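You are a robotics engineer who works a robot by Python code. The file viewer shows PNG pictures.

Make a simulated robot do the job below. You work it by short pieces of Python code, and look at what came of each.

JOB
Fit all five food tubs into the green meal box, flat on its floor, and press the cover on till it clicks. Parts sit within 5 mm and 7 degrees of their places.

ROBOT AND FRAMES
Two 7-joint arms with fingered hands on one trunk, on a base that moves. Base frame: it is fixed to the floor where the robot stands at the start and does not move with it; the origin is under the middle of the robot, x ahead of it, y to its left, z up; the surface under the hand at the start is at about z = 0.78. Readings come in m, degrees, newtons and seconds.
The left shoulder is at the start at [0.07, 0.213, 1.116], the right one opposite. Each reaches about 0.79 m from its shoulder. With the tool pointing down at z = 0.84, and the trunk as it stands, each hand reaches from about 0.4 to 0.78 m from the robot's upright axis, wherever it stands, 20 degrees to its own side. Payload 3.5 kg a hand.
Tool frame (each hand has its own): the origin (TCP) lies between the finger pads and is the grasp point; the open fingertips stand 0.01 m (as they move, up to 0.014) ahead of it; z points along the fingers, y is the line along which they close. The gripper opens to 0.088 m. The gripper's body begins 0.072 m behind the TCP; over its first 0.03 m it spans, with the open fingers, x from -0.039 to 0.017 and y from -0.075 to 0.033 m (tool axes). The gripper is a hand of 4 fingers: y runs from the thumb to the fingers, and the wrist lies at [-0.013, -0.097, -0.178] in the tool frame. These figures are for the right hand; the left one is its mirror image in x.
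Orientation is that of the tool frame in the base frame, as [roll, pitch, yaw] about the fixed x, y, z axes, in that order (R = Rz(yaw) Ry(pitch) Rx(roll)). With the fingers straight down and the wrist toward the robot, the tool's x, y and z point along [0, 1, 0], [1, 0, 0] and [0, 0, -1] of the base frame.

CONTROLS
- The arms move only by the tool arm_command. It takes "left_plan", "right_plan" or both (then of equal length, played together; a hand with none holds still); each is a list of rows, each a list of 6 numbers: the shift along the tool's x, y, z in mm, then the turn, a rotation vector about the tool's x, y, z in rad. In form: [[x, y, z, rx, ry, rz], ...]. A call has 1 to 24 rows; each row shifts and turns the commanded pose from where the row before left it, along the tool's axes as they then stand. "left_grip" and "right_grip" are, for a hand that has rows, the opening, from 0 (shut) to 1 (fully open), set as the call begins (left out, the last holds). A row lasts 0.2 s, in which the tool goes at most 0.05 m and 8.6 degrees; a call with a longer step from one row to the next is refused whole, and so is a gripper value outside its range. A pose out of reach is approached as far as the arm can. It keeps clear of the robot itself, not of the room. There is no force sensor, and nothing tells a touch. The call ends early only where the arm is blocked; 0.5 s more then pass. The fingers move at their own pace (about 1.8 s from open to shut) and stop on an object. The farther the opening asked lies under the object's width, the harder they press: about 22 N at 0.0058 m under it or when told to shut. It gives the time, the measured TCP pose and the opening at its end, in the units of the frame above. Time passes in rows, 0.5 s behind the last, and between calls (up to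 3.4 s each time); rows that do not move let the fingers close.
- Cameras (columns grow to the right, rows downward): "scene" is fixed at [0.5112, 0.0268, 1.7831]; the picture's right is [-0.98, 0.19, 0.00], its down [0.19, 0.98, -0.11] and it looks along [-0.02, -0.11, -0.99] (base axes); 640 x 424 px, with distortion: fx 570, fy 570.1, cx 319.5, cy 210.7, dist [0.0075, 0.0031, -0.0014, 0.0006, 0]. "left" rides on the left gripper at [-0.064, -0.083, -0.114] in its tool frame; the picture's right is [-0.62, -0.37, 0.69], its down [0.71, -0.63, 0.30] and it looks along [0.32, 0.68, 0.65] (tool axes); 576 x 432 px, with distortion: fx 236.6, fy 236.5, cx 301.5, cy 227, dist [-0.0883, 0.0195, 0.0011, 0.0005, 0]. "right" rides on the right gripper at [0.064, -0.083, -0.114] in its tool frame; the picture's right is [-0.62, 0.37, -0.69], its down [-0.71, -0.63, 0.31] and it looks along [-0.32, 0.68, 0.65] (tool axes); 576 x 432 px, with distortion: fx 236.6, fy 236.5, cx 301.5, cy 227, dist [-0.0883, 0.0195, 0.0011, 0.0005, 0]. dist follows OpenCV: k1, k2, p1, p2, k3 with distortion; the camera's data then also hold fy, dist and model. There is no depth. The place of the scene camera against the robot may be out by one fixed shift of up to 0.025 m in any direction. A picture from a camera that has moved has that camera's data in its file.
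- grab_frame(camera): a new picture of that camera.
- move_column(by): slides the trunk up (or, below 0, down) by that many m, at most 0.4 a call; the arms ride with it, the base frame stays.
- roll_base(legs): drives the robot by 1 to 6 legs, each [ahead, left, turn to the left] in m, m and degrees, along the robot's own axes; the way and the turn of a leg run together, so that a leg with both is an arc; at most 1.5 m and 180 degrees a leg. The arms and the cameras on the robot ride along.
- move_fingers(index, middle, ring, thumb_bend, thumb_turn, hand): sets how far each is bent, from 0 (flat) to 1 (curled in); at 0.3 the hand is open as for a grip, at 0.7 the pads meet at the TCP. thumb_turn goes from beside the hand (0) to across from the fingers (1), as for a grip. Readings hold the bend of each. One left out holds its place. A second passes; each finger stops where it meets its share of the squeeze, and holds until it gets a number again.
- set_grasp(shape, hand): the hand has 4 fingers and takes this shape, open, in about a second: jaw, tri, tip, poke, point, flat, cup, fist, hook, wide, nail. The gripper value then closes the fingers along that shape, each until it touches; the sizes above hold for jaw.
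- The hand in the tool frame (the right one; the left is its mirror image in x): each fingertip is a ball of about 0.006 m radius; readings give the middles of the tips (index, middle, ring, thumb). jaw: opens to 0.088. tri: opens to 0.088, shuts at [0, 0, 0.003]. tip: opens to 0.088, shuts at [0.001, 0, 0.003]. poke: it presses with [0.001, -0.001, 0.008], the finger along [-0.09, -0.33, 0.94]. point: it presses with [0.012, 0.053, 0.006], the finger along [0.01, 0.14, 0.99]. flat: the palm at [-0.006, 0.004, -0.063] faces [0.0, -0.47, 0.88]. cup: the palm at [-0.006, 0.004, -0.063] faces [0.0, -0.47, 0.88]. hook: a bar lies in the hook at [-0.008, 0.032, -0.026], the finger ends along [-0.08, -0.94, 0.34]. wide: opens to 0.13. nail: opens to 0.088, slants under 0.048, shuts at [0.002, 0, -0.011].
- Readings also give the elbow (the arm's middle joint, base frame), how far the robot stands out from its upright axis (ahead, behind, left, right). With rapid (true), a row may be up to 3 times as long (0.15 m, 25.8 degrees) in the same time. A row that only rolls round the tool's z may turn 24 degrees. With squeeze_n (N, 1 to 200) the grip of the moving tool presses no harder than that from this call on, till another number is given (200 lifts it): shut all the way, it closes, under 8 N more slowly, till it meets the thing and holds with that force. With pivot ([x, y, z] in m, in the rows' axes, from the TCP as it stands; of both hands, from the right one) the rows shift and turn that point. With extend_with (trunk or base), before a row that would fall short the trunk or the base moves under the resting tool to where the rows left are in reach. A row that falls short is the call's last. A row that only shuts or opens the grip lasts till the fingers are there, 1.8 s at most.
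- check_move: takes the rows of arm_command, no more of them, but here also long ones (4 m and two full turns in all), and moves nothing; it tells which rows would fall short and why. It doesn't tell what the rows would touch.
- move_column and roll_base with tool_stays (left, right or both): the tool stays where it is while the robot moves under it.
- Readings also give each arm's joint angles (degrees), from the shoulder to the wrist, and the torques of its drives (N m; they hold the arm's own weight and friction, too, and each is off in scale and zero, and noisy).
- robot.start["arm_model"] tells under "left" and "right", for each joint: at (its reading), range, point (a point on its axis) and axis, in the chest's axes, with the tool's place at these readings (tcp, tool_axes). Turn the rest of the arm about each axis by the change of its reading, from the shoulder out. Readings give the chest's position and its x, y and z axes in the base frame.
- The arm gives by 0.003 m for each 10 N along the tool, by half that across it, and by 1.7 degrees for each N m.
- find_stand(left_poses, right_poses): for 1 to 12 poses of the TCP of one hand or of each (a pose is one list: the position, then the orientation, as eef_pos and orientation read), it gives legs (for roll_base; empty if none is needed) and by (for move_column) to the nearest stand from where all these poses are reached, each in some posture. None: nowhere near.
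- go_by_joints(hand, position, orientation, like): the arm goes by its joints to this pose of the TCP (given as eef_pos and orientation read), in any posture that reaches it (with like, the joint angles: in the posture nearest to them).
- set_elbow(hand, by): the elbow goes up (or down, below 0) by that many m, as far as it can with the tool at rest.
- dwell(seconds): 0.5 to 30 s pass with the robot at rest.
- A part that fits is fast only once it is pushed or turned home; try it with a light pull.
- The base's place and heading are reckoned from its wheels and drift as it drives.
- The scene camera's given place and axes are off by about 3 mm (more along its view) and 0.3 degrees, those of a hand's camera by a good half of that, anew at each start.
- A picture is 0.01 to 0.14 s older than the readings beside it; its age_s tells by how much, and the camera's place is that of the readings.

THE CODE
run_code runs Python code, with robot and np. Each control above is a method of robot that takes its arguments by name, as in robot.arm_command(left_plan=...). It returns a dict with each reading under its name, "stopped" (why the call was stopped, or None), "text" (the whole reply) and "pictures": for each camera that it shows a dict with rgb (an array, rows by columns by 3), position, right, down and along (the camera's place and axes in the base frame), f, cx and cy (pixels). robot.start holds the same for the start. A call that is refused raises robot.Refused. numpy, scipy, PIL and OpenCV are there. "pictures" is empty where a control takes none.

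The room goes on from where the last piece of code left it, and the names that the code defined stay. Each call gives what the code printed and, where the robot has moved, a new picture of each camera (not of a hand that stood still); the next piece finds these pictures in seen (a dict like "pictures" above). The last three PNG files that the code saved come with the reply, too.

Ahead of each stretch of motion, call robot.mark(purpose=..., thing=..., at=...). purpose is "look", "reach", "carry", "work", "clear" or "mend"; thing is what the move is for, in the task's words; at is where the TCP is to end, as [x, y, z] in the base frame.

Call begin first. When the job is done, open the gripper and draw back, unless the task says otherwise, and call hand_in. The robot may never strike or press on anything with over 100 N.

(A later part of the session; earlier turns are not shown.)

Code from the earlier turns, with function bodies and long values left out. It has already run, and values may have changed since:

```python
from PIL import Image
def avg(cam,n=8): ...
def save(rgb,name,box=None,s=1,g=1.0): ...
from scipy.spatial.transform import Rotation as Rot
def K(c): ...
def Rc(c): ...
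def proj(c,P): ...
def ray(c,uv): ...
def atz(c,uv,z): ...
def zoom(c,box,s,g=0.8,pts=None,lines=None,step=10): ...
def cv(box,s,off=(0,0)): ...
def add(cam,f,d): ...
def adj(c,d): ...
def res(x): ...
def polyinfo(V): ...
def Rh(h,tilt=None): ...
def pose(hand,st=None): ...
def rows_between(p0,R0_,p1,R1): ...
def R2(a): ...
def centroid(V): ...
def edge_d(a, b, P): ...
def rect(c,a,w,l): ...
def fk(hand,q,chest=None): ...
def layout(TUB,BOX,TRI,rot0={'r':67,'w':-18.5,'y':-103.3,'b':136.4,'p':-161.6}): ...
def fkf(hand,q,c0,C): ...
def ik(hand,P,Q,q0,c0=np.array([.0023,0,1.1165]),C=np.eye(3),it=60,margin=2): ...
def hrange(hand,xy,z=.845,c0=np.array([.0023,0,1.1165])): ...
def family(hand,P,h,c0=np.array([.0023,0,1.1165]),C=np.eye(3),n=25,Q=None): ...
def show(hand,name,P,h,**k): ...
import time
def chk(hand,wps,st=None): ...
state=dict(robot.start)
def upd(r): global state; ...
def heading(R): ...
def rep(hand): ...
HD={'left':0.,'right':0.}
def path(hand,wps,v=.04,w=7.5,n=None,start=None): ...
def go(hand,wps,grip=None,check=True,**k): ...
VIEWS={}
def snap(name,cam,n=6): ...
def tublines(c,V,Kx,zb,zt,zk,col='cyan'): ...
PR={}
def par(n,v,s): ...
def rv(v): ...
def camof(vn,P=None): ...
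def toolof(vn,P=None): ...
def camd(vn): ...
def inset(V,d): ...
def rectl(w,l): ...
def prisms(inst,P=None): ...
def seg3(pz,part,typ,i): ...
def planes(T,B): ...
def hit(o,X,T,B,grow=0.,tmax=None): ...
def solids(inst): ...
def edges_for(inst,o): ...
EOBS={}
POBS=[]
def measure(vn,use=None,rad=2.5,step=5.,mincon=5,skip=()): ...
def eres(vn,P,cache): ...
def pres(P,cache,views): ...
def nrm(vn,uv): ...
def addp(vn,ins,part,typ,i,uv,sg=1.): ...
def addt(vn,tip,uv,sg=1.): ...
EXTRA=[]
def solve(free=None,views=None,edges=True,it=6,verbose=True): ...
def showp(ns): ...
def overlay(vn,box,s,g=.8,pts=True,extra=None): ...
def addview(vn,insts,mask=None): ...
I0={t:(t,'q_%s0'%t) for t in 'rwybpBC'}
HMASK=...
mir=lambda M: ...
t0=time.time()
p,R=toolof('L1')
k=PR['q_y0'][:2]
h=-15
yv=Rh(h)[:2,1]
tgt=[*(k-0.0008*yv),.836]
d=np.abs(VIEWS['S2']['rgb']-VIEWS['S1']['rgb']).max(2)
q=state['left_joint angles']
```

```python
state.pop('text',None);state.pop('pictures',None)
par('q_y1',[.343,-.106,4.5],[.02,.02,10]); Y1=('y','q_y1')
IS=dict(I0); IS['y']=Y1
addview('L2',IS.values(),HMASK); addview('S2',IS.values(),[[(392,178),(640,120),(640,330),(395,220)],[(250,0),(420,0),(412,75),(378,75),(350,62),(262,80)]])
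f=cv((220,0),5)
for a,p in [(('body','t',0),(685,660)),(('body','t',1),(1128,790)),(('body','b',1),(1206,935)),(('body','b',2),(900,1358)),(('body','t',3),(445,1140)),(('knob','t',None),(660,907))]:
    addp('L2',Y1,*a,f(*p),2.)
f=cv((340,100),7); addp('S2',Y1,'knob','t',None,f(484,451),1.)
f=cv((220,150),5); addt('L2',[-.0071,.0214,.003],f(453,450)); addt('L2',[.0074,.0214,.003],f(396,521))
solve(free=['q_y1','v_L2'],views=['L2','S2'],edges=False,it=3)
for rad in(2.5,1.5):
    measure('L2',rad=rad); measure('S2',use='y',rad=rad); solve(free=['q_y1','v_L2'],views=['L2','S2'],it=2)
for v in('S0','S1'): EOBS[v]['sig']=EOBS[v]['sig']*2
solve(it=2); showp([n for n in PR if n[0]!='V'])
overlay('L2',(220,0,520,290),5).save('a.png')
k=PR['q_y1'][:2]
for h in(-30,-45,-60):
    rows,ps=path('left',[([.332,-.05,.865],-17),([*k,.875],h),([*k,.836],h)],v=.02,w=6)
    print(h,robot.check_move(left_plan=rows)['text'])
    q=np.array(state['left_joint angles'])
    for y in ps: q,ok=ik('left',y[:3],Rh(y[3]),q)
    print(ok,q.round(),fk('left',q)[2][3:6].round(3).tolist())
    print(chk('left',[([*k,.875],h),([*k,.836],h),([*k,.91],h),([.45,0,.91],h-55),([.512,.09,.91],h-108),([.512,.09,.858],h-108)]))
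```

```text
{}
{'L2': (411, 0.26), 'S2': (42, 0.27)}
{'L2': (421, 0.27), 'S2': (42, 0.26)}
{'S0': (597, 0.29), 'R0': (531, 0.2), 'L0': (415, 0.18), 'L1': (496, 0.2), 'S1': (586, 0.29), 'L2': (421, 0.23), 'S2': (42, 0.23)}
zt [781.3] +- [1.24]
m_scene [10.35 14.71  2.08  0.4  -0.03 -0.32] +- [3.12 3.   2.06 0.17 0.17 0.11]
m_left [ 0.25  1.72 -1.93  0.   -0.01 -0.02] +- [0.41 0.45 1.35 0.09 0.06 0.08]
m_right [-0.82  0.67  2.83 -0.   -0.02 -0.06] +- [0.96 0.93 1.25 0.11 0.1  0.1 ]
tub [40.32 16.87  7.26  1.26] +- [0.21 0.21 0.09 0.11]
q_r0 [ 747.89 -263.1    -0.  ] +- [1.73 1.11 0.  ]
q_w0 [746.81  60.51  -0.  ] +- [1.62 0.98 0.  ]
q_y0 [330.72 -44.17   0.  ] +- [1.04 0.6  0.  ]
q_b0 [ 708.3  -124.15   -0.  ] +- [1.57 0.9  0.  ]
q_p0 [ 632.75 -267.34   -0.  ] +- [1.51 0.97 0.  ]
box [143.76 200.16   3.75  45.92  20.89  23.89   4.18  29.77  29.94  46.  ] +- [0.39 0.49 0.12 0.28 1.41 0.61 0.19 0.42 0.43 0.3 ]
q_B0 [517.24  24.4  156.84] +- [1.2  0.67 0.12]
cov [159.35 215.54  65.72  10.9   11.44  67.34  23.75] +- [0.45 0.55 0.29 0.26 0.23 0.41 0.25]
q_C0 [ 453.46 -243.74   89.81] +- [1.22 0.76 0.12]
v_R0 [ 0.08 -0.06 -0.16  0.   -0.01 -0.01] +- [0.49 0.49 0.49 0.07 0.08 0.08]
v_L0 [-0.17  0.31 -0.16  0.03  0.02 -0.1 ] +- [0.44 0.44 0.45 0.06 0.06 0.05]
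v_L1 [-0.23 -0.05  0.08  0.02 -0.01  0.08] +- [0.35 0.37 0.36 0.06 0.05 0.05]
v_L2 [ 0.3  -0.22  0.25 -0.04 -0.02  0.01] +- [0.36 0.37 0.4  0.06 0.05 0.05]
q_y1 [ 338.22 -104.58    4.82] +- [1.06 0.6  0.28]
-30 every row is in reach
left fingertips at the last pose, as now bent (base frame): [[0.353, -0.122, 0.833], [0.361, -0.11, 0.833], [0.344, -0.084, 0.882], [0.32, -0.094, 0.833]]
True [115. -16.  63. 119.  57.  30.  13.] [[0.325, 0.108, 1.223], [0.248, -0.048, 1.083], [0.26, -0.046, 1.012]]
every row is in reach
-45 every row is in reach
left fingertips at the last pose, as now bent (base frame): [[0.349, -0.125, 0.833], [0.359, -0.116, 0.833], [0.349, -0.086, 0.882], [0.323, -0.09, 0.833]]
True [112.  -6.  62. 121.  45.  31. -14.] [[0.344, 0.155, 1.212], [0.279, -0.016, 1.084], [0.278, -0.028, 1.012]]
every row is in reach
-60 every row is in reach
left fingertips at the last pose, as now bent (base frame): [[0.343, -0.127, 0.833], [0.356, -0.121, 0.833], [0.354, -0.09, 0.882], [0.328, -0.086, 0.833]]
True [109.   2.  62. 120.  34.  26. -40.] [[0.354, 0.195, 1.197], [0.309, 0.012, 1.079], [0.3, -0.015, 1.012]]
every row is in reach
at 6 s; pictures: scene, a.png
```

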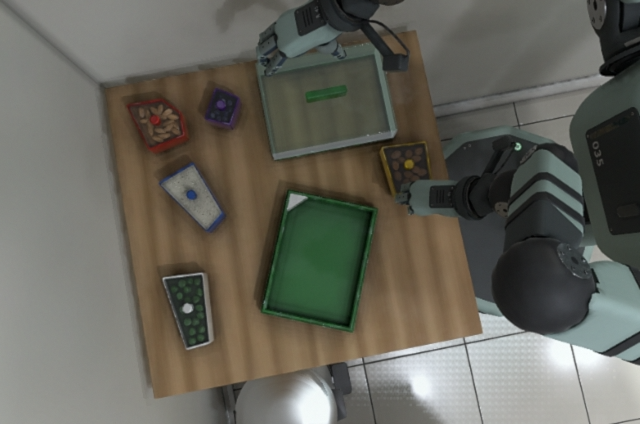

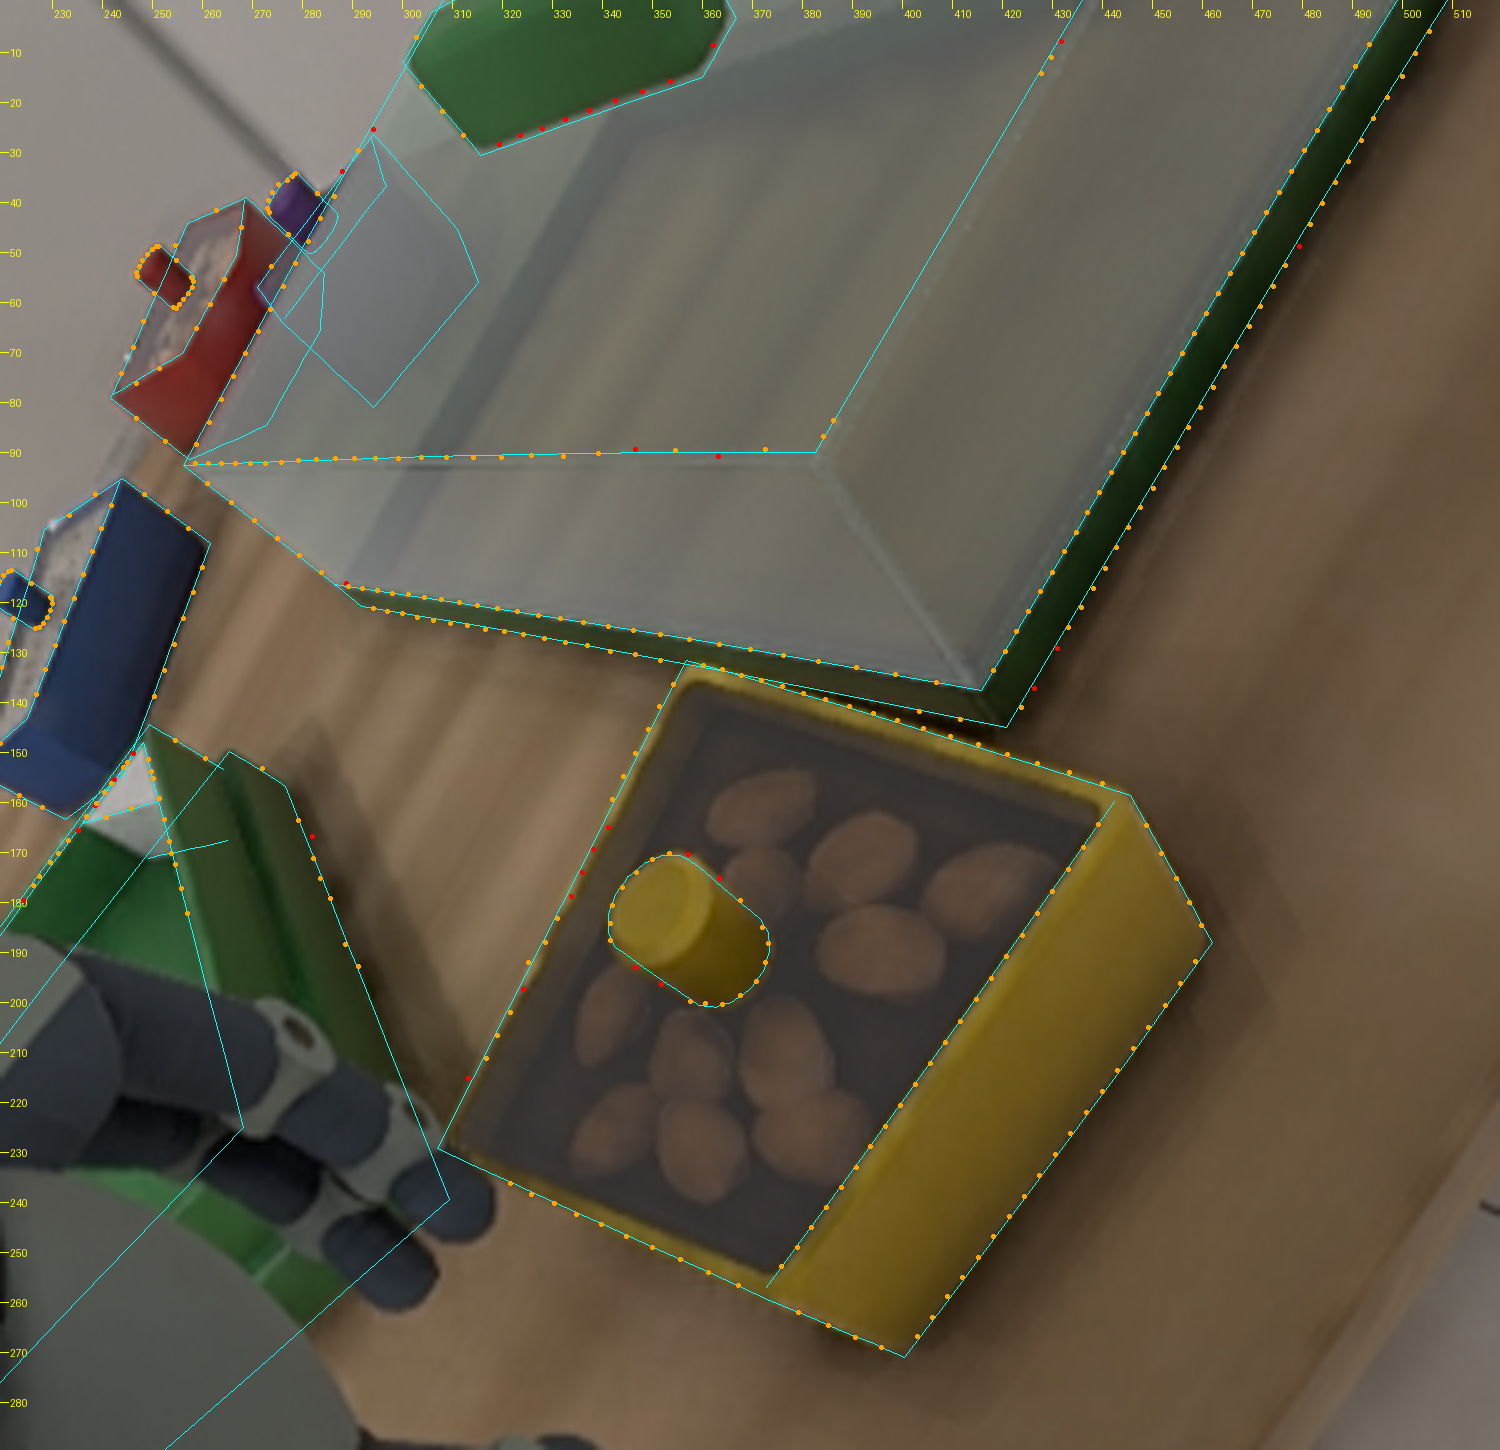

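```python
def go(hand,wps,grip=None,check=True,**k):
    extra={a:k.pop(a) for a in('squeeze_n',) if a in k}
    rows,ps=path(hand,wps,**k)
    assert len(rows)<=24,len(rows)
    if check:
        t=robot.check_move(**{hand+'_plan':rows})['text']
        if not t.startswith('every row is in reach'): print('NOT MOVED',t); return None
        if len(t.split('\n'))>2: print(t)
    a={hand+'_plan':rows,**extra}
    if grip is not None: a[hand+'_grip']=grip
    t0=state['time']; r=upd(robot.arm_command(**a)); HD[hand]=wps[-1][1]; print('rows',len(rows),'took',round(state['time']-t0,1)); rep(hand)
    for l in r['text'].split('\n'):
        if not l.startswith(('time','left_','right_','trunk','robot x','chest')): print('  >',l)
    return r
k=PR['q_y1'][:2]; h=-45; yv=Rh(h)[:2,1]; xy=k-0.0008*yv
tgt=[*xy,.862]
robot.mark(purpose='mend',thing='yellow food tub',at=tgt)
go('left',[([.332,-.05,.862],-21),([.336,-.085,.869],-37),(tgt,h)],v=.013,w=4,start=toolof('L2'))
snap('L3','left'); addview('L3',IS.values(),HMASK)
overlay('L3',(220,150,480,400),5).save('a.png')
```

```text
rows 10 took 2.4
left t 8.4 [0.3386, -0.104, 0.8626] [179.8, 0.2, 45.0] w 0.0308 elbow [0.336, 0.1655, 1.2325] q [116.3, -4.2, 66.1, 123.7, 47.5, 28.2, -11.3] chest [0.0024, -0.0009, 1.1151]
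  tips [[-0.0071, 0.0214, 0.0027], [0.0076, 0.0214, 0.0029], [0.021, -0.006, -0.0453], [0.0003, -0.0214, 0.003]] bend [0.56, 0.56, 0.95, 0.56, 1.0]
  > left joints allow a turn about the tool's z of: [130.0, -30.0]
  > stands out: [0.553, 0.265, 0.27, 0.295]
at 8 s; pictures: scene, left, a.png
```

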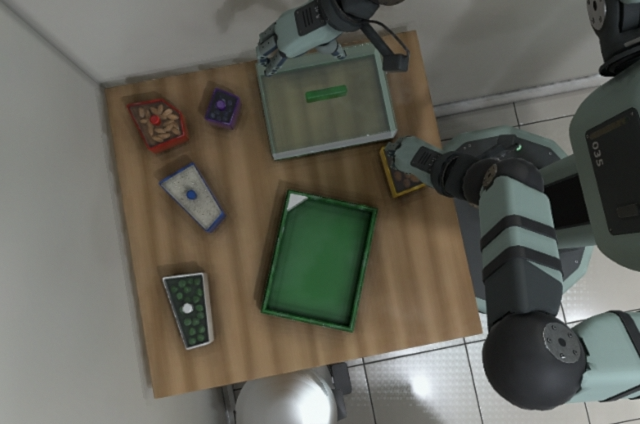

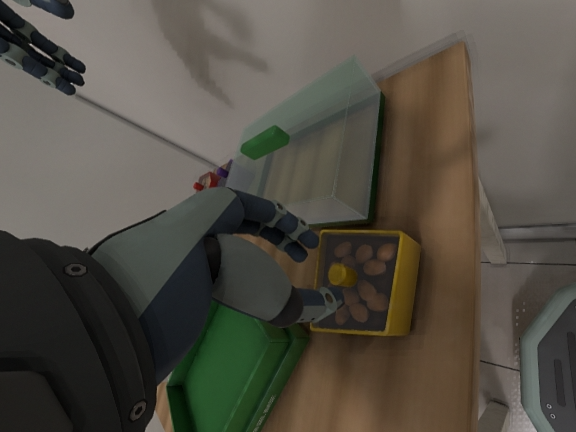

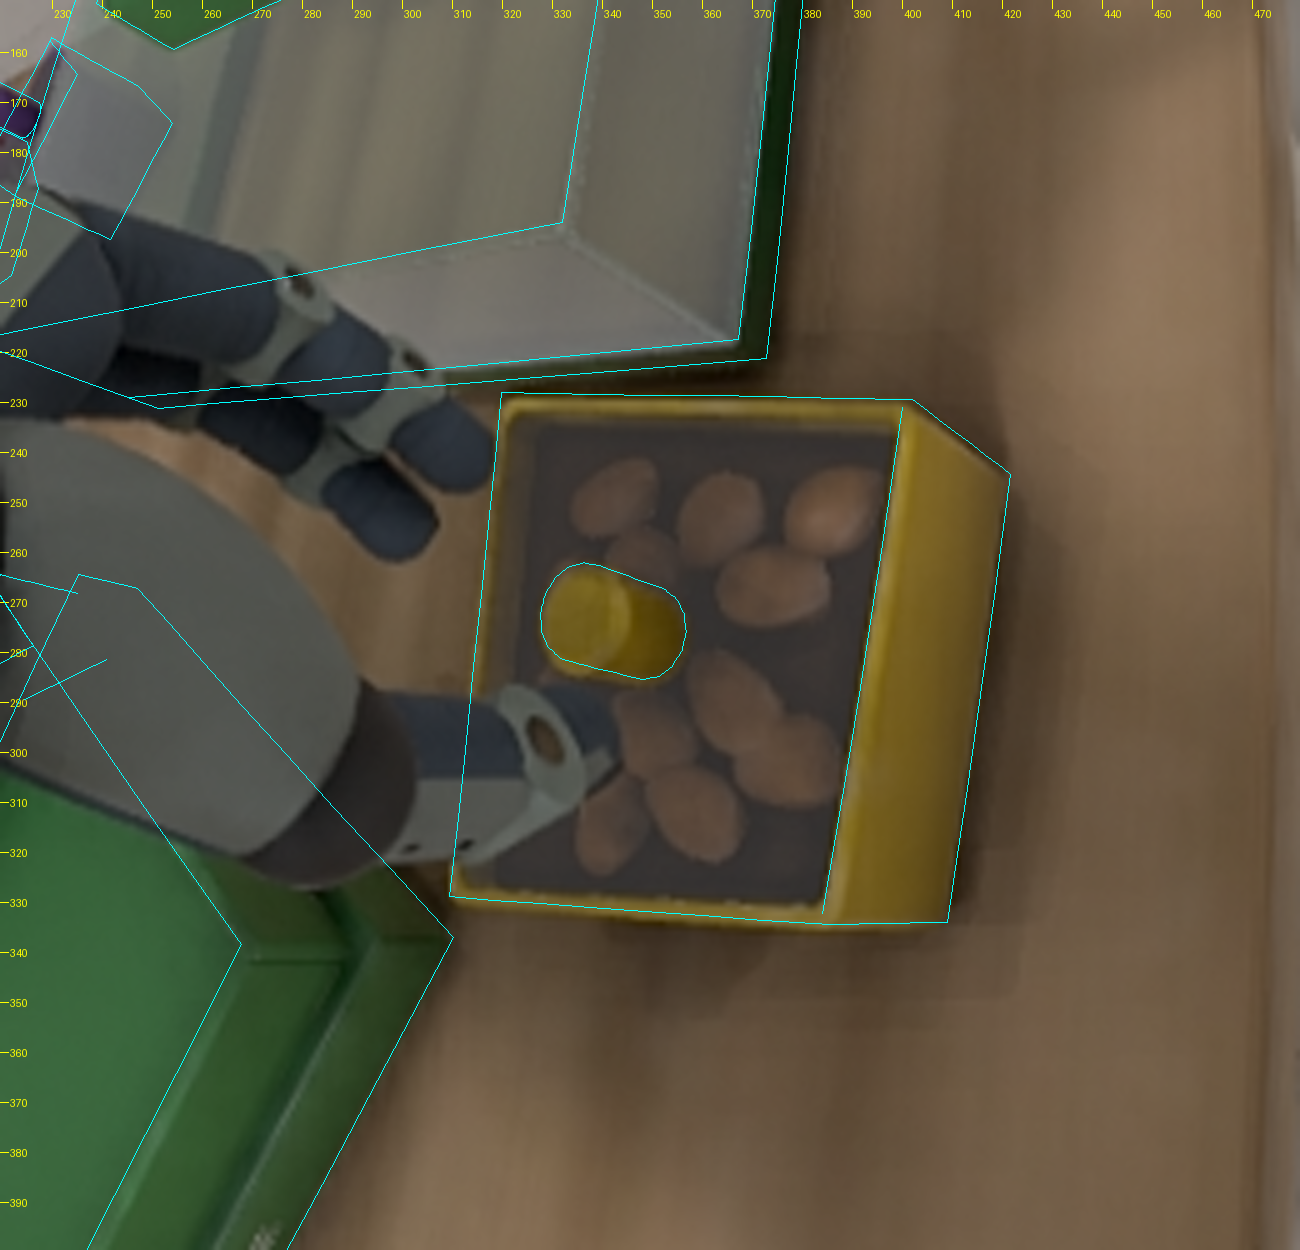

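```python
def fitview(vn,free,rads=(2.5,1.5),views=None,**k):
    for rad in rads:
        measure(vn,rad=rad,**k); solve(free=free,views=views or [vn],it=2,verbose=False)
    print(vn,len(EOBS[vn]['sig']),np.median(np.abs(eres(vn,PR,{}))).round(2)); showp(free)
fitview('L3',['v_L3'])
solve(it=1); showp(['zt','tub','m_left','q_y1','q_B0','box']+[n for n in PR if n[:3]=='v_L'])
p,R=toolof('L3'); print(p)
k=PR['q_y1'][:2]; xy=k-0.0008*yv; zl=PR['zt'][0]+PR['tub'][0]
tgt=[*xy,zl+.0125]; print(tgt)
robot.mark(purpose='reach',thing='yellow food tub',at=tgt)
go('left',[(tgt,h)],v=.008,start=(p,R))
snap('L4','left'); addview('L4',IS.values(),HMASK); fitview('L4',['v_L4'])
p,R=toolof('L4'); print(p,'knob base in tool',(R.T@(np.r_[PR['q_y1'][:2],zl]-p)*1000).round(1))
overlay('L4',(220,150,480,400),5).save('a.png')
```

```text
L3 276 0.25
v_L3 [-0.68 -0.28  0.46 -0.12 -0.05 -0.03] +- [0.15 0.19 0.23 0.05 0.04 0.03]
{'S0': (597, 0.29), 'R0': (531, 0.21), 'L0': (415, 0.18), 'L1': (496, 0.2), 'S1': (586, 0.29), 'L2': (421, 0.21), 'S2': (42, 0.28), 'L3': (276, 0.21)}
zt [780.72] +- [1.08]
tub [40.42 16.75  7.33  1.12] +- [0.21 0.2  0.08 0.11]
m_left [ 0.37  1.64 -1.54 -0.01  0.03  0.01] +- [0.39 0.42 1.04 0.09 0.06 0.08]
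q_y1 [ 338.77 -104.57    4.8 ] +- [0.85 0.47 0.26]
q_B0 [517.89  24.56 156.87] +- [1.03 0.58 0.12]
box [143.88 200.31   3.75  45.94  21.09  23.93   4.13  29.82  29.98  46.06] +- [0.37 0.47 0.12 0.27 1.4  0.6  0.18 0.42 0.43 0.29]
v_L0 [-0.14  0.38 -0.2   0.04  0.03 -0.09] +- [0.43 0.44 0.45 0.06 0.06 0.05]
v_L1 [-0.03 -0.03 -0.09  0.04  0.01  0.08] +- [0.3  0.35 0.33 0.05 0.05 0.05]
v_L2 [ 0.47 -0.17  0.14 -0.03  0.02  0.01] +- [0.3  0.33 0.35 0.05 0.05 0.05]
v_L3 [-0.44 -0.14  0.34 -0.09 -0.04 -0.02] +- [0.34 0.41 0.34 0.06 0.06 0.05]
[ 0.33798151 -0.10326908  0.86228639]
[np.float64(0.3382079097007611), np.float64(-0.10400120323995668), np.float64(0.8336324451478709)]
rows 6 took 1.7
left t 10.1 [0.3399, -0.104, 0.8338] [-179.8, -0.2, 45.0] w 0.0308 elbow [0.3425, 0.1571, 1.2107] q [111.7, -6.0, 63.0, 121.3, 46.4, 31.8, -13.6] chest [0.0023, -0.0011, 1.1151]
  tips [[-0.0071, 0.0214, 0.0027], [0.0076, 0.0214, 0.0029], [0.021, -0.006, -0.0453], [0.0003, -0.0214, 0.003]] bend [0.56, 0.56, 0.95, 0.56, 1.0]
  > left joints allow a turn about the tool's z of: [130.0, -20.0]
  > stands out: [0.553, 0.265, 0.27, 0.296]
L4 246 0.2
v_L4 [ 1.04  0.29 -0.07 -0.   -0.02 -0.05] +- [0.12 0.17 0.21 0.05 0.04 0.03]
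[ 0.3380557  -0.10407084  0.83372677] knob base in tool [ 0.1  0.9 12.6]
at 10 s; pictures: scene, left, a.png
```

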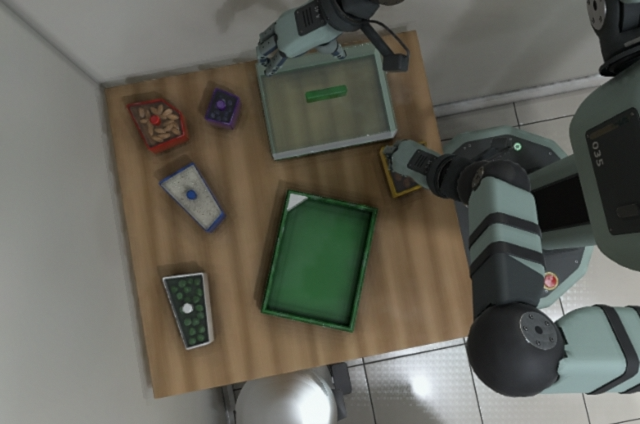

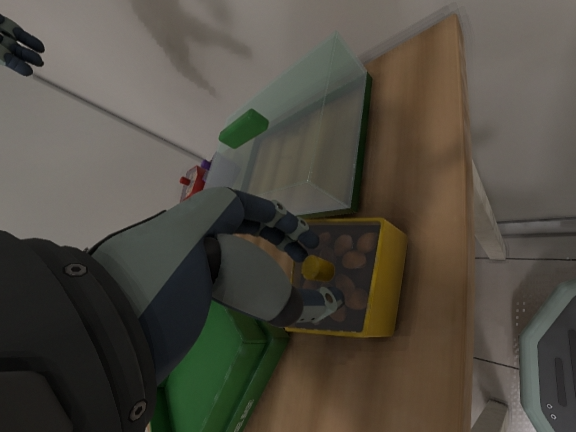

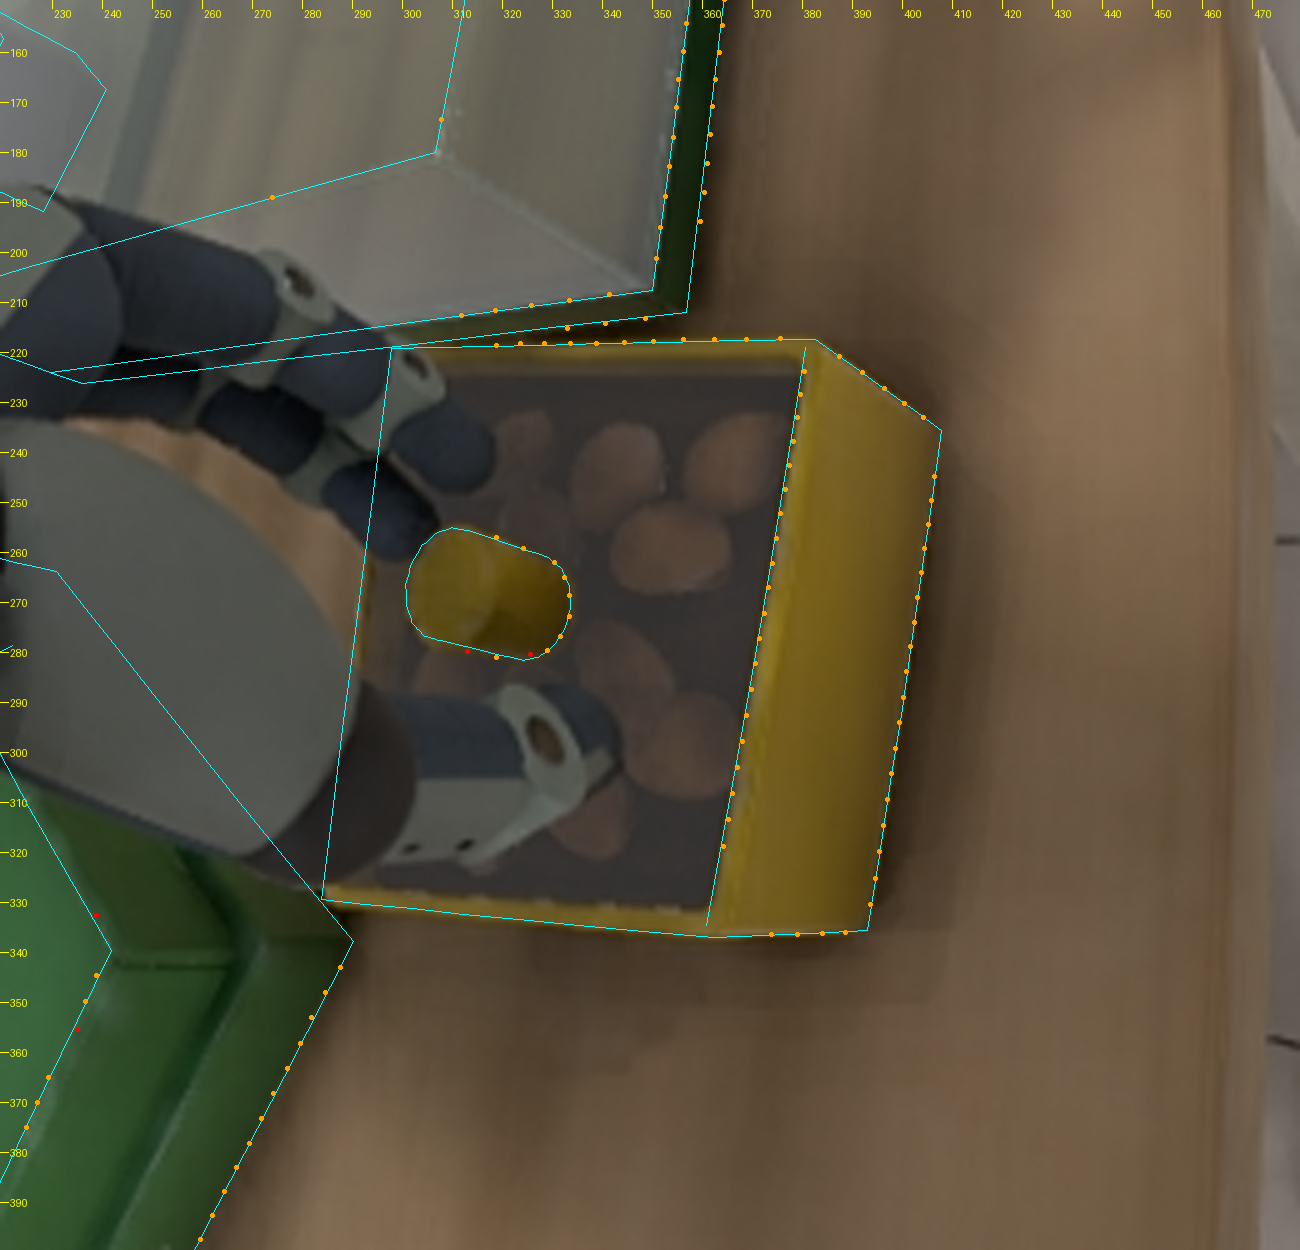

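```python
def grip(hand,g,**k):
    r=upd(robot.arm_command(**{hand+'_plan':[[0]*6],hand+'_grip':g},**k)); rep(hand); return r
r=grip('left',0,squeeze_n=15)
snap('L5','left')
par('q_y2',[*PR['q_y1'],PR['zt'][0],0,0],[.01,.01,10,.01,5,5]); IS['y']=('y','q_y2')
addview('L5',IS.values(),HMASK); fitview('L5',['v_L5','q_y2'])
def inhand(vn,pn):
    p,R=toolof(vn); q=PR[pn]; Ro=rv(np.radians([q[4],q[5],0]))@rv([0,0,np.radians(q[2])]); t=np.array([q[0],q[1],q[3]])
    kb=t+Ro[:,2]*PR['tub'][0]
    print('tool',p.round(4),Rot.from_matrix(R).as_euler('xyz',degrees=True).round(2),'knob base in tool',(R.T@(kb-p)*1000).round(1),'axis in tool (deg)',np.degrees(R.T@Ro[:,2])[:2].round(2),'yaw-heading',round(q[2]-heading(R),2))
    return R.T@(t-p),R.T@Ro
G=inhand('L5','q_y2')
overlay('L5',(220,150,480,400),5).save('a.png')
```

```text
left t 11.6 [0.3399, -0.1038, 0.8337] [-179.8, -0.2, 45.0] w 0.0067 elbow [0.3425, 0.1553, 1.2075] q [111.7, -6.0, 63.0, 121.4, 46.4, 31.8, -13.6] chest [0.0024, -0.001, 1.1151]
  tips [[-0.007, 0.0112, 0.0047], [0.0074, 0.0095, 0.0045], [0.0204, -0.006, -0.0473], [0.0005, -0.0107, 0.003]] bend [0.65, 0.67, 0.96, 0.67, 1.0]
L5 249 0.15
v_L5 [ 0.86  0.11  0.14  0.04 -0.   -0.01] +- [0.19 0.25 0.27 0.05 0.04 0.04]
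q_y2 [ 338.75 -105.12    5.25  781.5     0.44   -0.55] +- [0.27 0.33 0.35 0.45 0.46 0.28]
tool [ 0.3378 -0.104   0.8338] [-179.8    -0.17   45.06] knob base in tool [-0.7  1.5 11.9] axis in tool (deg) [-0.52 -0.28] yaw-heading 50.18
at 12 s; pictures: scene, left, a.png
```

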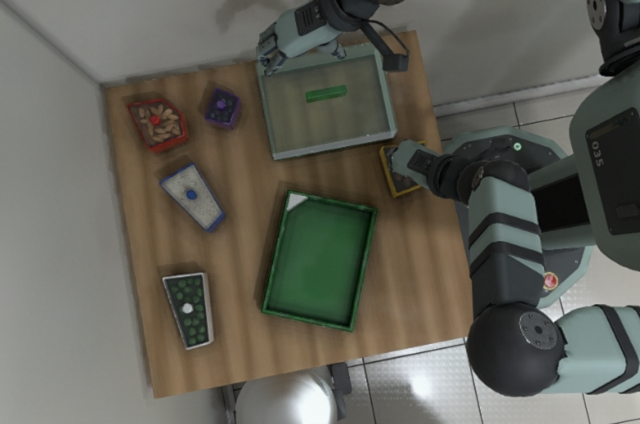

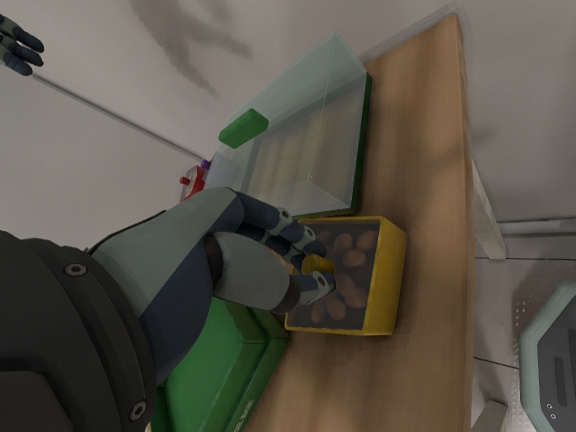

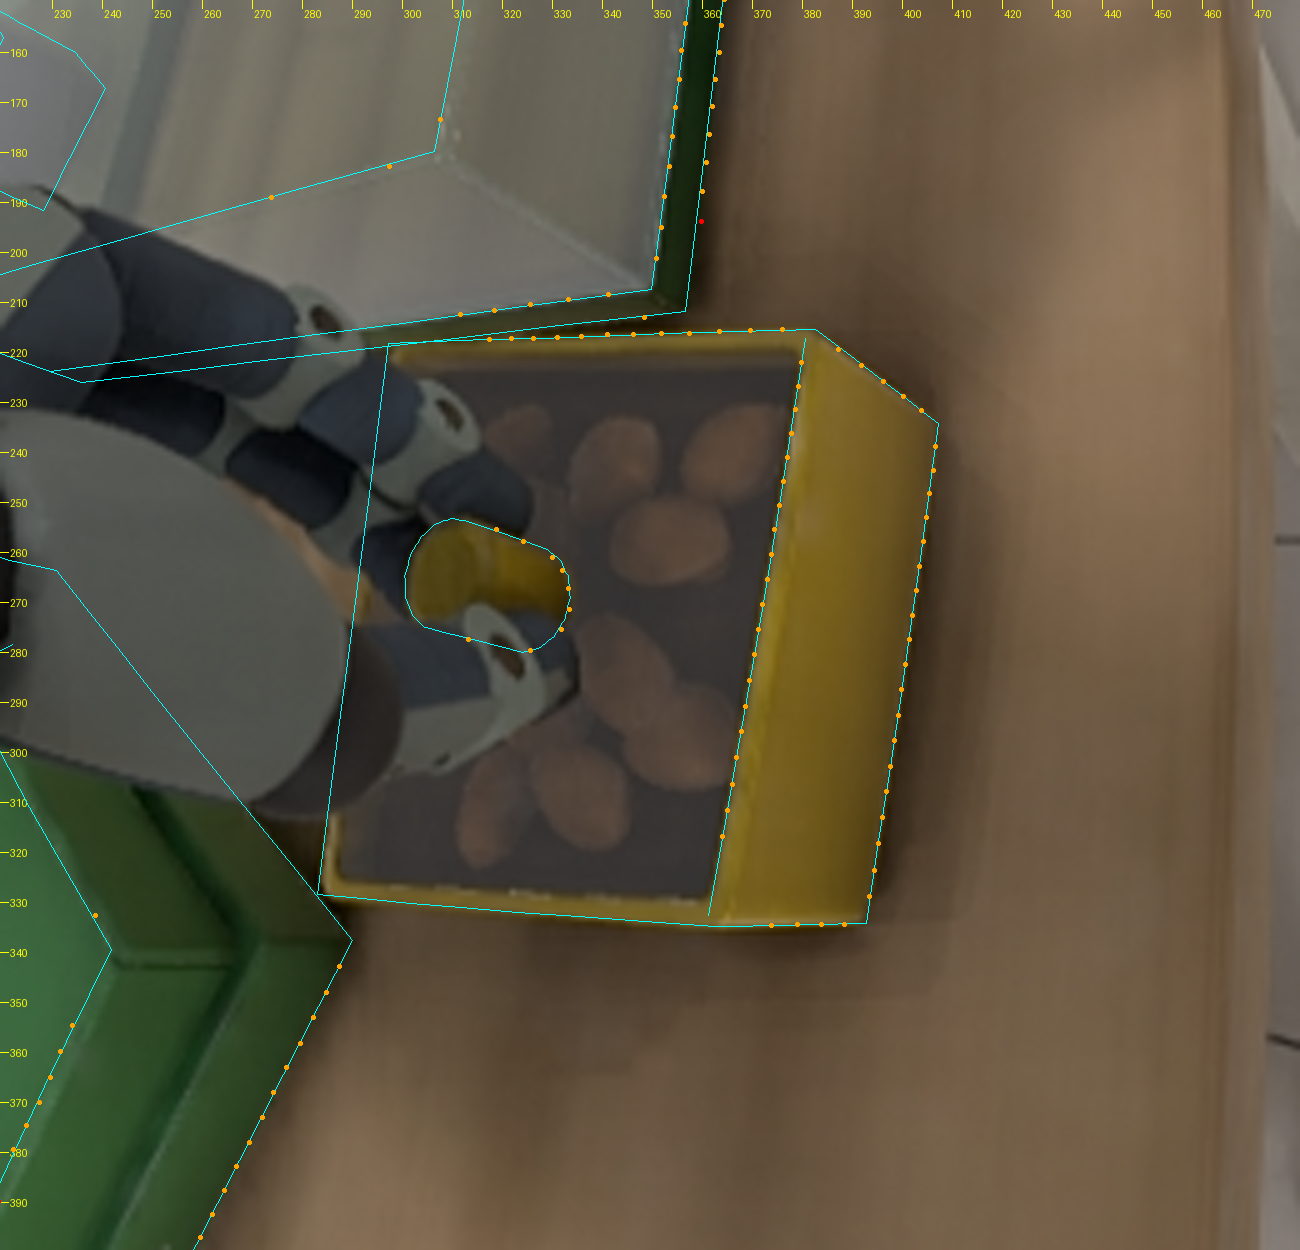

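```python
def getlay(bpose='q_B0'):
    pz=prisms(('B',bpose)); T={t:dict(V=PR['V'+t].reshape(-1,2),K=np.zeros(2)) for t in 'rwybp'}
    tri=pz['tri'][0][:,:2]
    return layout(T,pz['hole'][0][:,:2],tri[[2,1]])
LAY,W,g=getlay(); print({k:v.round(4) for k,v in LAY.items()}); print(g.round(1))
for t in 'rwybp':
    L,a,ang,A=polyinfo(PR['V'+t].reshape(-1,2)*1000); print(t,L.round(1),ang.round(1))
def toolfor(G,x,y,yaw,zb):
    Ro=rv([0,0,np.radians(yaw)]); R=Ro@G[1].T
    return np.array([x,y,zb])-R@G[0],R
zB=PR['zt'][0]+PR['box'][3]; zF=PR['zt'][0]+PR['box'][5]
P_,R_=toolfor(G,*LAY['y'],zB+.009); print(P_,heading(R_),zB,zF)
hh=heading(R_); p,R=toolof('L5')
wps=[([p[0],p[1]+.002,.862],-45),([.355,-.08,.9],-55),([.44,.015,.91],-105),([*P_[:2],P_[2]],hh)]
rows,ps=path('left',wps,v=.025,w=6.5,start=(p,R)); print(len(rows)); print(ps.round(3))
q=np.array(state['left_joint angles'])
for y in ps:
    q,ok=ik('left',y[:3],Rh(y[3]),q); print(ok,q.round(),fk('left',q)[2][3].round(2))
print(robot.check_move(left_plan=rows[:24])['text'])
```

```text
{'r': array([ 0.5246, -0.0379, 67.786 ]), 'w': array([  0.4624,   0.0015, -18.669 ]), 'y': array([   0.5124,    0.0938, -104.7075]), 'b': array([  0.5751,   0.0522, 136.465 ]), 'p': array([   0.5187,    0.0256, -160.6771])}
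[2.4 2.4 2.6 2.7 2.2 2.8 1.9 1.3 2.9 2.2 1.1 1.8 2.  2.4 1.5 3.3 1.3 1.4 2.9 1.8 2.  1.1 1.  1.9 2.7 2.4 2.9 1.7 2.5 2.7 2.2 2.2 1.8 3.3]
r [62.8 40.2 41.2 64.5 89. ] [ 71.6 134.4 135.5 103.1  95.4]
w [ 65.8 117.9  40.9 127. ] [78.6 89.8 99.4 92.2]
y [77.2 70.8 65.7 87.5] [ 81.1  90.2 103.7  85.1]
b [ 69.2 100.2  42.3 119.2] [ 74.4  91.5 108.8  85.3]
p [44.1 49.7 45.  58.7] [83.5 97.6 93.9 85. ]
[0.5140487  0.09362557 0.8879231 ] -154.88631254603337 0.8266618629273963 0.804651748257651
21
[[   0.338   -0.104    0.846  -44.941]
 [   0.339   -0.1      0.869  -45.462]
 [   0.346   -0.091    0.889  -49.8  ]
 [   0.357   -0.078    0.9    -55.94 ]
 [   0.367   -0.065    0.903  -62.124]
 [   0.378   -0.053    0.905  -68.308]
 [   0.389   -0.041    0.907  -74.492]
 [   0.399   -0.029    0.908  -80.677]
 [   0.41    -0.018    0.909  -86.861]
 [   0.42    -0.006    0.91   -93.045]
 [   0.431    0.005    0.91   -99.229]
 [   0.441    0.016    0.91  -105.413]
 [   0.45     0.026    0.91  -111.597]
 [   0.46     0.037    0.908 -117.781]
 [   0.469    0.047    0.906 -123.966]
 [   0.479    0.057    0.904 -130.15 ]
 [   0.488    0.066    0.9   -136.334]
 [   0.497    0.076    0.897 -142.518]
 [   0.505    0.085    0.892 -148.702]
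 [   0.511    0.091    0.889 -153.031]
 [   0.514    0.094    0.888 -154.886]]
True [113.  -5.  64. 122.  47.  30. -13.] [0.34 0.16 1.22]
True [116.  -3.  67. 124.  48.  27. -13.] [0.34 0.17 1.23]
True [118.   3.  68. 125.  45.  23. -21.] [0.34 0.2  1.24]
True [118.   9.  67. 125.  40.  18. -34.] [0.34 0.23 1.24]
True [117.  15.  66. 124.  36.  13. -46.] [0.34 0.26 1.24]
True [116.  19.  64. 122.  32.   8. -56.] [0.33 0.28 1.23]
True [116.  22.  63. 119.  30.   1. -66.] [0.33 0.3  1.23]
True [116.  24.  62. 116.  28.  -6. -75.] [0.33 0.31 1.22]
True [116.  25.  61. 112.  27. -14. -83.] [0.33 0.32 1.22]
True [116.  26.  59. 108.  26. -21. -91.] [0.33 0.32 1.22]
True [116.  25.  58. 104.  26. -28. -98.] [0.33 0.32 1.22]
True [ 116.   24.   56.   99.   26.  -36. -105.] [0.33 0.31 1.22]
True [ 116.   22.   53.   94.   25.  -43. -112.] [0.33 0.3  1.22]
True [ 116.   20.   51.   89.   25.  -50. -119.] [0.33 0.29 1.22]
True [ 116.   17.   47.   83.   25.  -57. -125.] [0.34 0.28 1.22]
True [ 116.   14.   44.   78.   23.  -63. -132.] [0.34 0.26 1.22]
True [ 115.   10.   39.   72.   22.  -70. -138.] [0.35 0.25 1.22]
True [ 114.    7.   35.   67.   20.  -76. -143.] [0.35 0.23 1.21]
True [ 112.    3.   30.   61.   17.  -82. -148.] [0.35 0.22 1.2 ]
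True [ 111.    1.   27.   57.   14.  -85. -151.] [0.35 0.21 1.2 ]
True [ 110.    0.   25.   55.   13.  -87. -153.] [0.36 0.2  1.19]
every row is in reach
left fingertips at the last pose, as now bent (base frame): [[0.502, 0.095, 0.883], [0.51, 0.083, 0.883], [0.529, 0.076, 0.934], [0.524, 0.097, 0.884]]
at 12 s; pictures: scene
```

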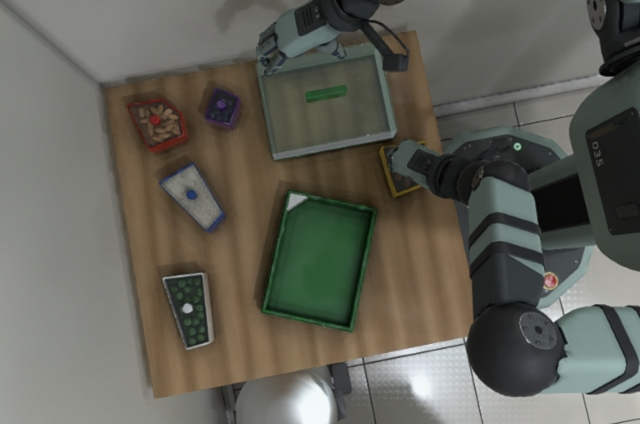

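```python
wps=[([p[0],p[1]+.002,.858],-45),([.355,-.08,.902],-55),([.44,.015,.912],-105),([*P_[:2],.892],hh)]
robot.mark(purpose='carry',thing='yellow food tub',at=[*P_[:2],.892])
go('left',wps,v=.02,w=6.5,start=(p,R))
def heldpose(vn,G,pn):
    p,R=toolof(vn); t=p+R@G[0]; Ro=R@G[1]; yaw=np.degrees(np.arctan2(Ro[1,0],Ro[0,0]))
    tl=np.degrees(Rot.from_matrix(Ro@rv([0,0,np.radians(yaw)]).T).as_rotvec())
    par(pn,[t[0],t[1],yaw,t[2],tl[0],tl[1]],[.01,.01,10,.005,5,5])
HM2=[[(0,215),(150,195),(215,180),(250,184),(300,205),(318,228),(330,250),(339,270),(339,292),(312,310),(280,318),(225,312),(205,432),(0,432)]]
snap('L6','left'); addview('L6',[],HM2); heldpose('L6',G,'q_y3'); IS['y']=('y','q_y3'); addview('L6',IS.values(),HM2)
snap('S3','scene')
overlay('L6',(180,100,576,432),4).save('a.png')
```

```text
rows 21 took 4.8
left t 16.4 [0.5155, 0.0922, 0.8904] [179.9, 0.3, -65.1] w 0.005 elbow [0.3533, 0.2062, 1.1987] q [111.8, 0.8, 24.7, 56.9, 9.2, -86.8, -148.8] chest [0.0038, -0.0006, 1.1144]
  tips [[-0.0075, 0.0114, 0.0028], [0.0065, 0.0072, 0.0029], [0.0215, -0.003, -0.0547], [-0.0005, -0.0095, 0.0029]] bend [0.66, 0.68, 1.0, 0.68, 1.0]
  > left joints allow a turn about the tool's z of: [60.0, -240.0]
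  > stands out: [0.659, 0.265, 0.273, 0.295]
at 16 s; pictures: scene, left, a.png
```

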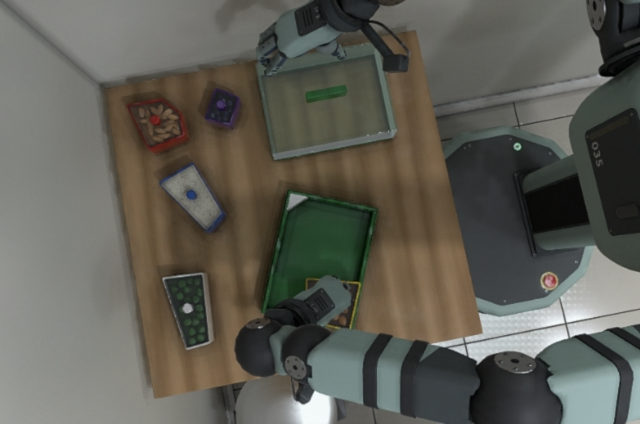

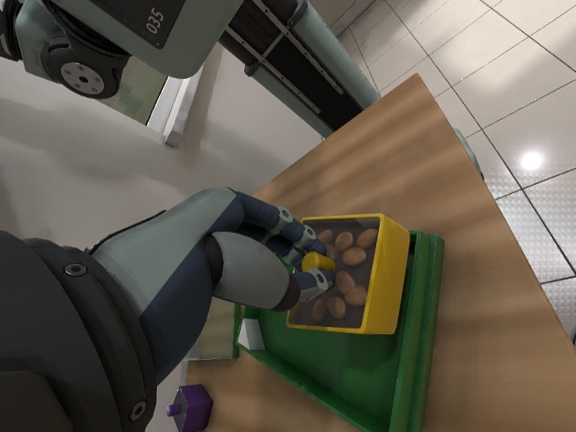

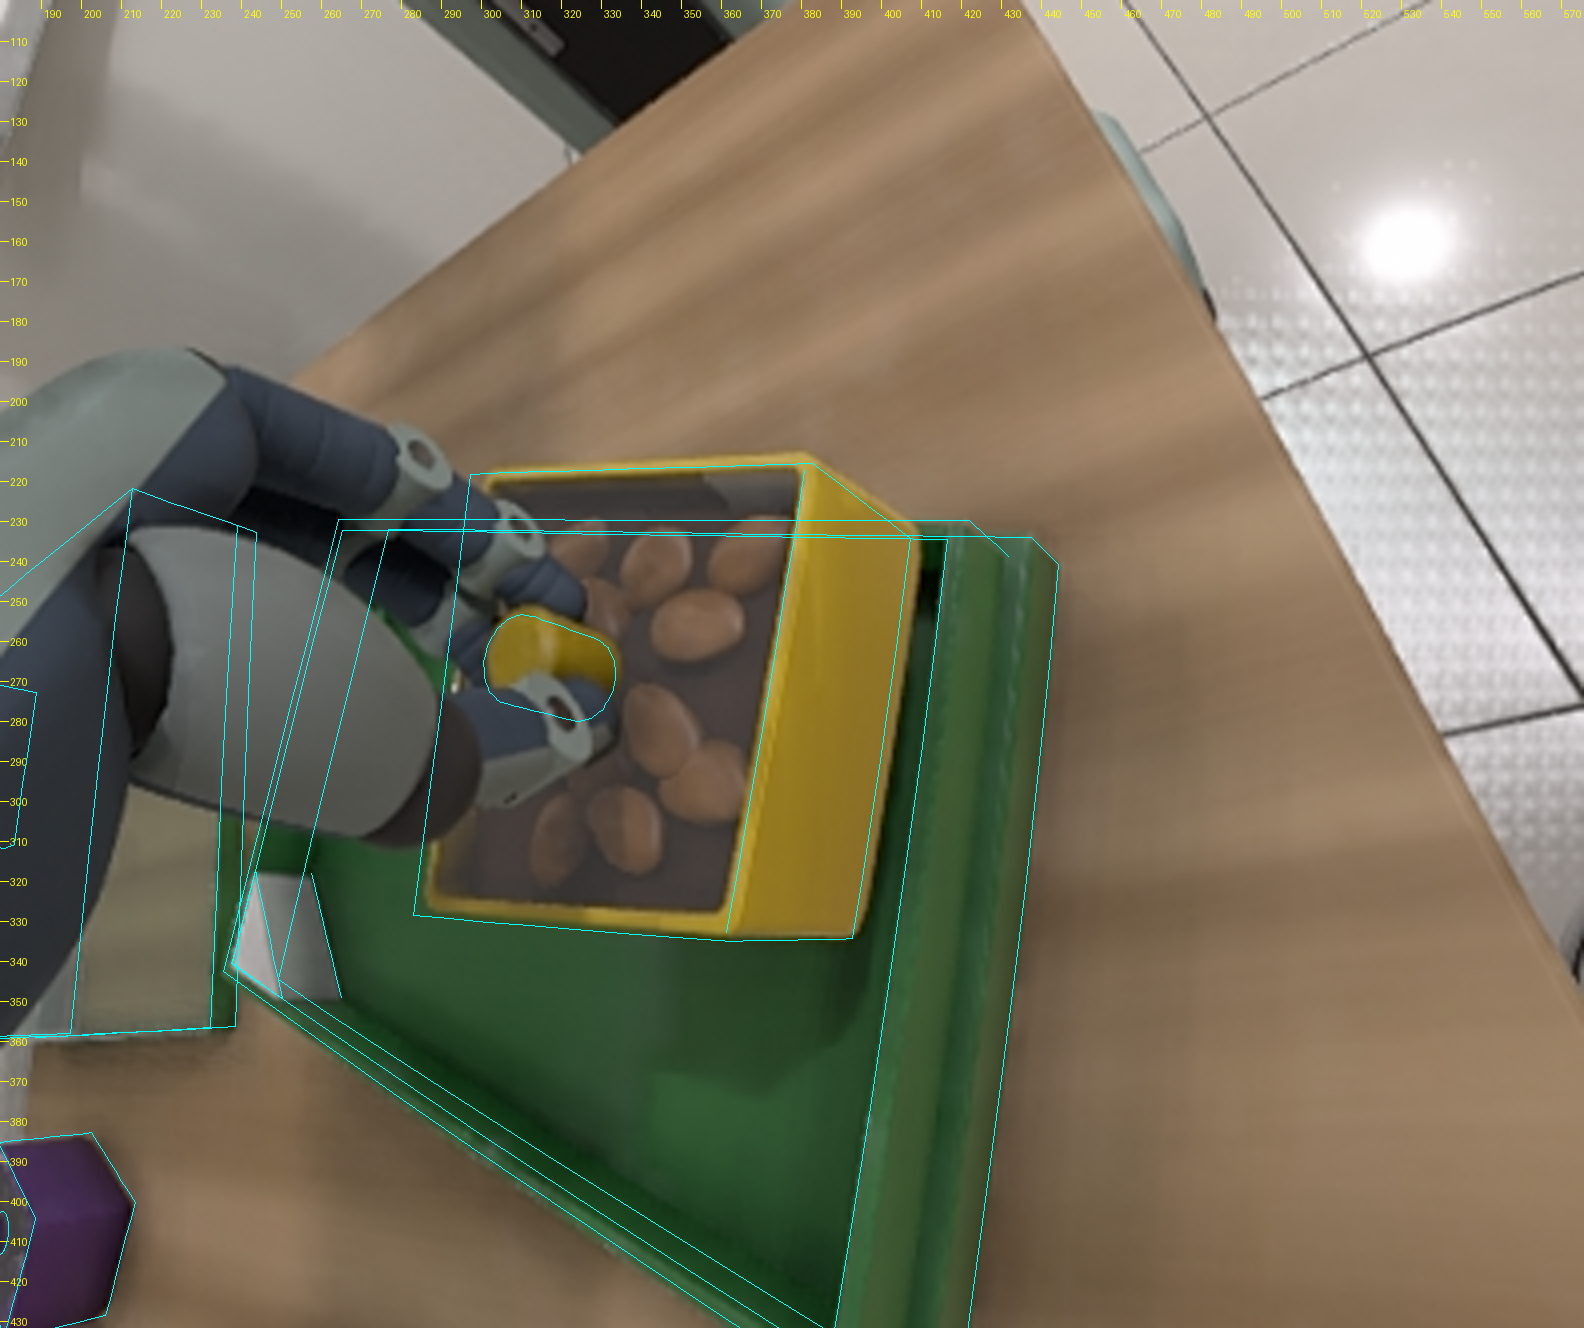

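```python
fitview('L6',['v_L6','q_y3'],rads=(3.5,2,1.5))
solve(it=2); showp(['zt','tub','m_left','q_B0','box','q_y3','v_L6'])
G=inhand('L6','q_y3')
LAY,W,g=getlay(); print(LAY['y'],g.round(1))
def wallgaps(ins,bpose='q_B0'):
    I=prisms(('B',bpose))['hole'][0][:,:2]; T,B=prisms(ins)['body']
    print(' bottom z',(B[:,2]*1000).round(1))
    for i in range(4):
        d=-edge_d(I[i],I[(i+1)%4],B[:,:2])*1000
        if d.min()<12: print(' wall',i,d.round(1))
wallgaps(IS['y'])
overlay('L6',(230,190,470,432),6).save('a.png')
addview('S3',IS.values()); overlay('S3',(250,180,390,340),8,pts=False).save('b.png'); del VIEWS['S3']['insts']
```

```text
L6 259 0.22
v_L6 [-0.46  0.28 -0.66 -0.05  0.08 -0.09] +- [0.28 0.18 0.28 0.04 0.06 0.05]
q_y3 [ 513.41   94.98 -105.35  836.07    2.95   -1.47] +- [0.28 0.22 0.25 0.36 0.25 0.37]
{'S0': (597, 0.29), 'R0': (531, 0.2), 'L0': (415, 0.18), 'L1': (496, 0.18), 'S1': (586, 0.27), 'L2': (421, 0.2), 'S2': (42, 0.29), 'L3': (276, 0.19), 'L4': (246, 0.18), 'L5': (249, 0.12), 'L6': (259, 0.17)}
zt [780.44] +- [0.65]
tub [40.59 16.75  7.34  1.01] +- [0.18 0.17 0.07 0.1 ]
m_left [ 0.31  1.88 -1.53 -0.11  0.01 -0.04] +- [0.37 0.37 0.62 0.08 0.05 0.07]
q_B0 [518.09  24.23 156.79] +- [0.38 0.33 0.1 ]
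box [144.03 200.47   3.69  46.15  21.78  23.73   4.27  29.89  29.93  46.25] +- [0.29 0.35 0.11 0.21 1.18 0.37 0.14 0.39 0.39 0.23]
q_y3 [ 513.61   94.72 -105.46  835.63    3.08   -1.43] +- [0.48 0.46 0.36 0.78 0.28 0.39]
v_L6 [-0.17  0.17 -0.56 -0.05  0.06 -0.07] +- [0.46 0.44 0.34 0.06 0.07 0.06]
tool [0.5156 0.0935 0.8917] [-179.99    0.17  -65.04] knob base in tool [-0.3  3.1 15.5] axis in tool (deg) [2.02 2.58] yaw-heading 49.57
[   0.51275802    0.09355927 -104.75567029] [2.4 2.4 2.6 2.7 2.3 2.7 1.9 1.4 3.  2.2 1.1 1.7 1.9 2.4 1.5 3.3 1.3 1.5 3.  1.8 2.1 1.1 1.1 1.8 2.8 2.4 2.9 1.8 2.5 2.6 2.3 2.2 1.9 3.3]
 bottom z [833.2 837.8 837.8 834. ]
 wall 1 [ 1.   2.5 73.4 88. ]
 wall 2 [77.1  0.1  1.5 65.6]
at 16 s; pictures: a.png, b.png
```

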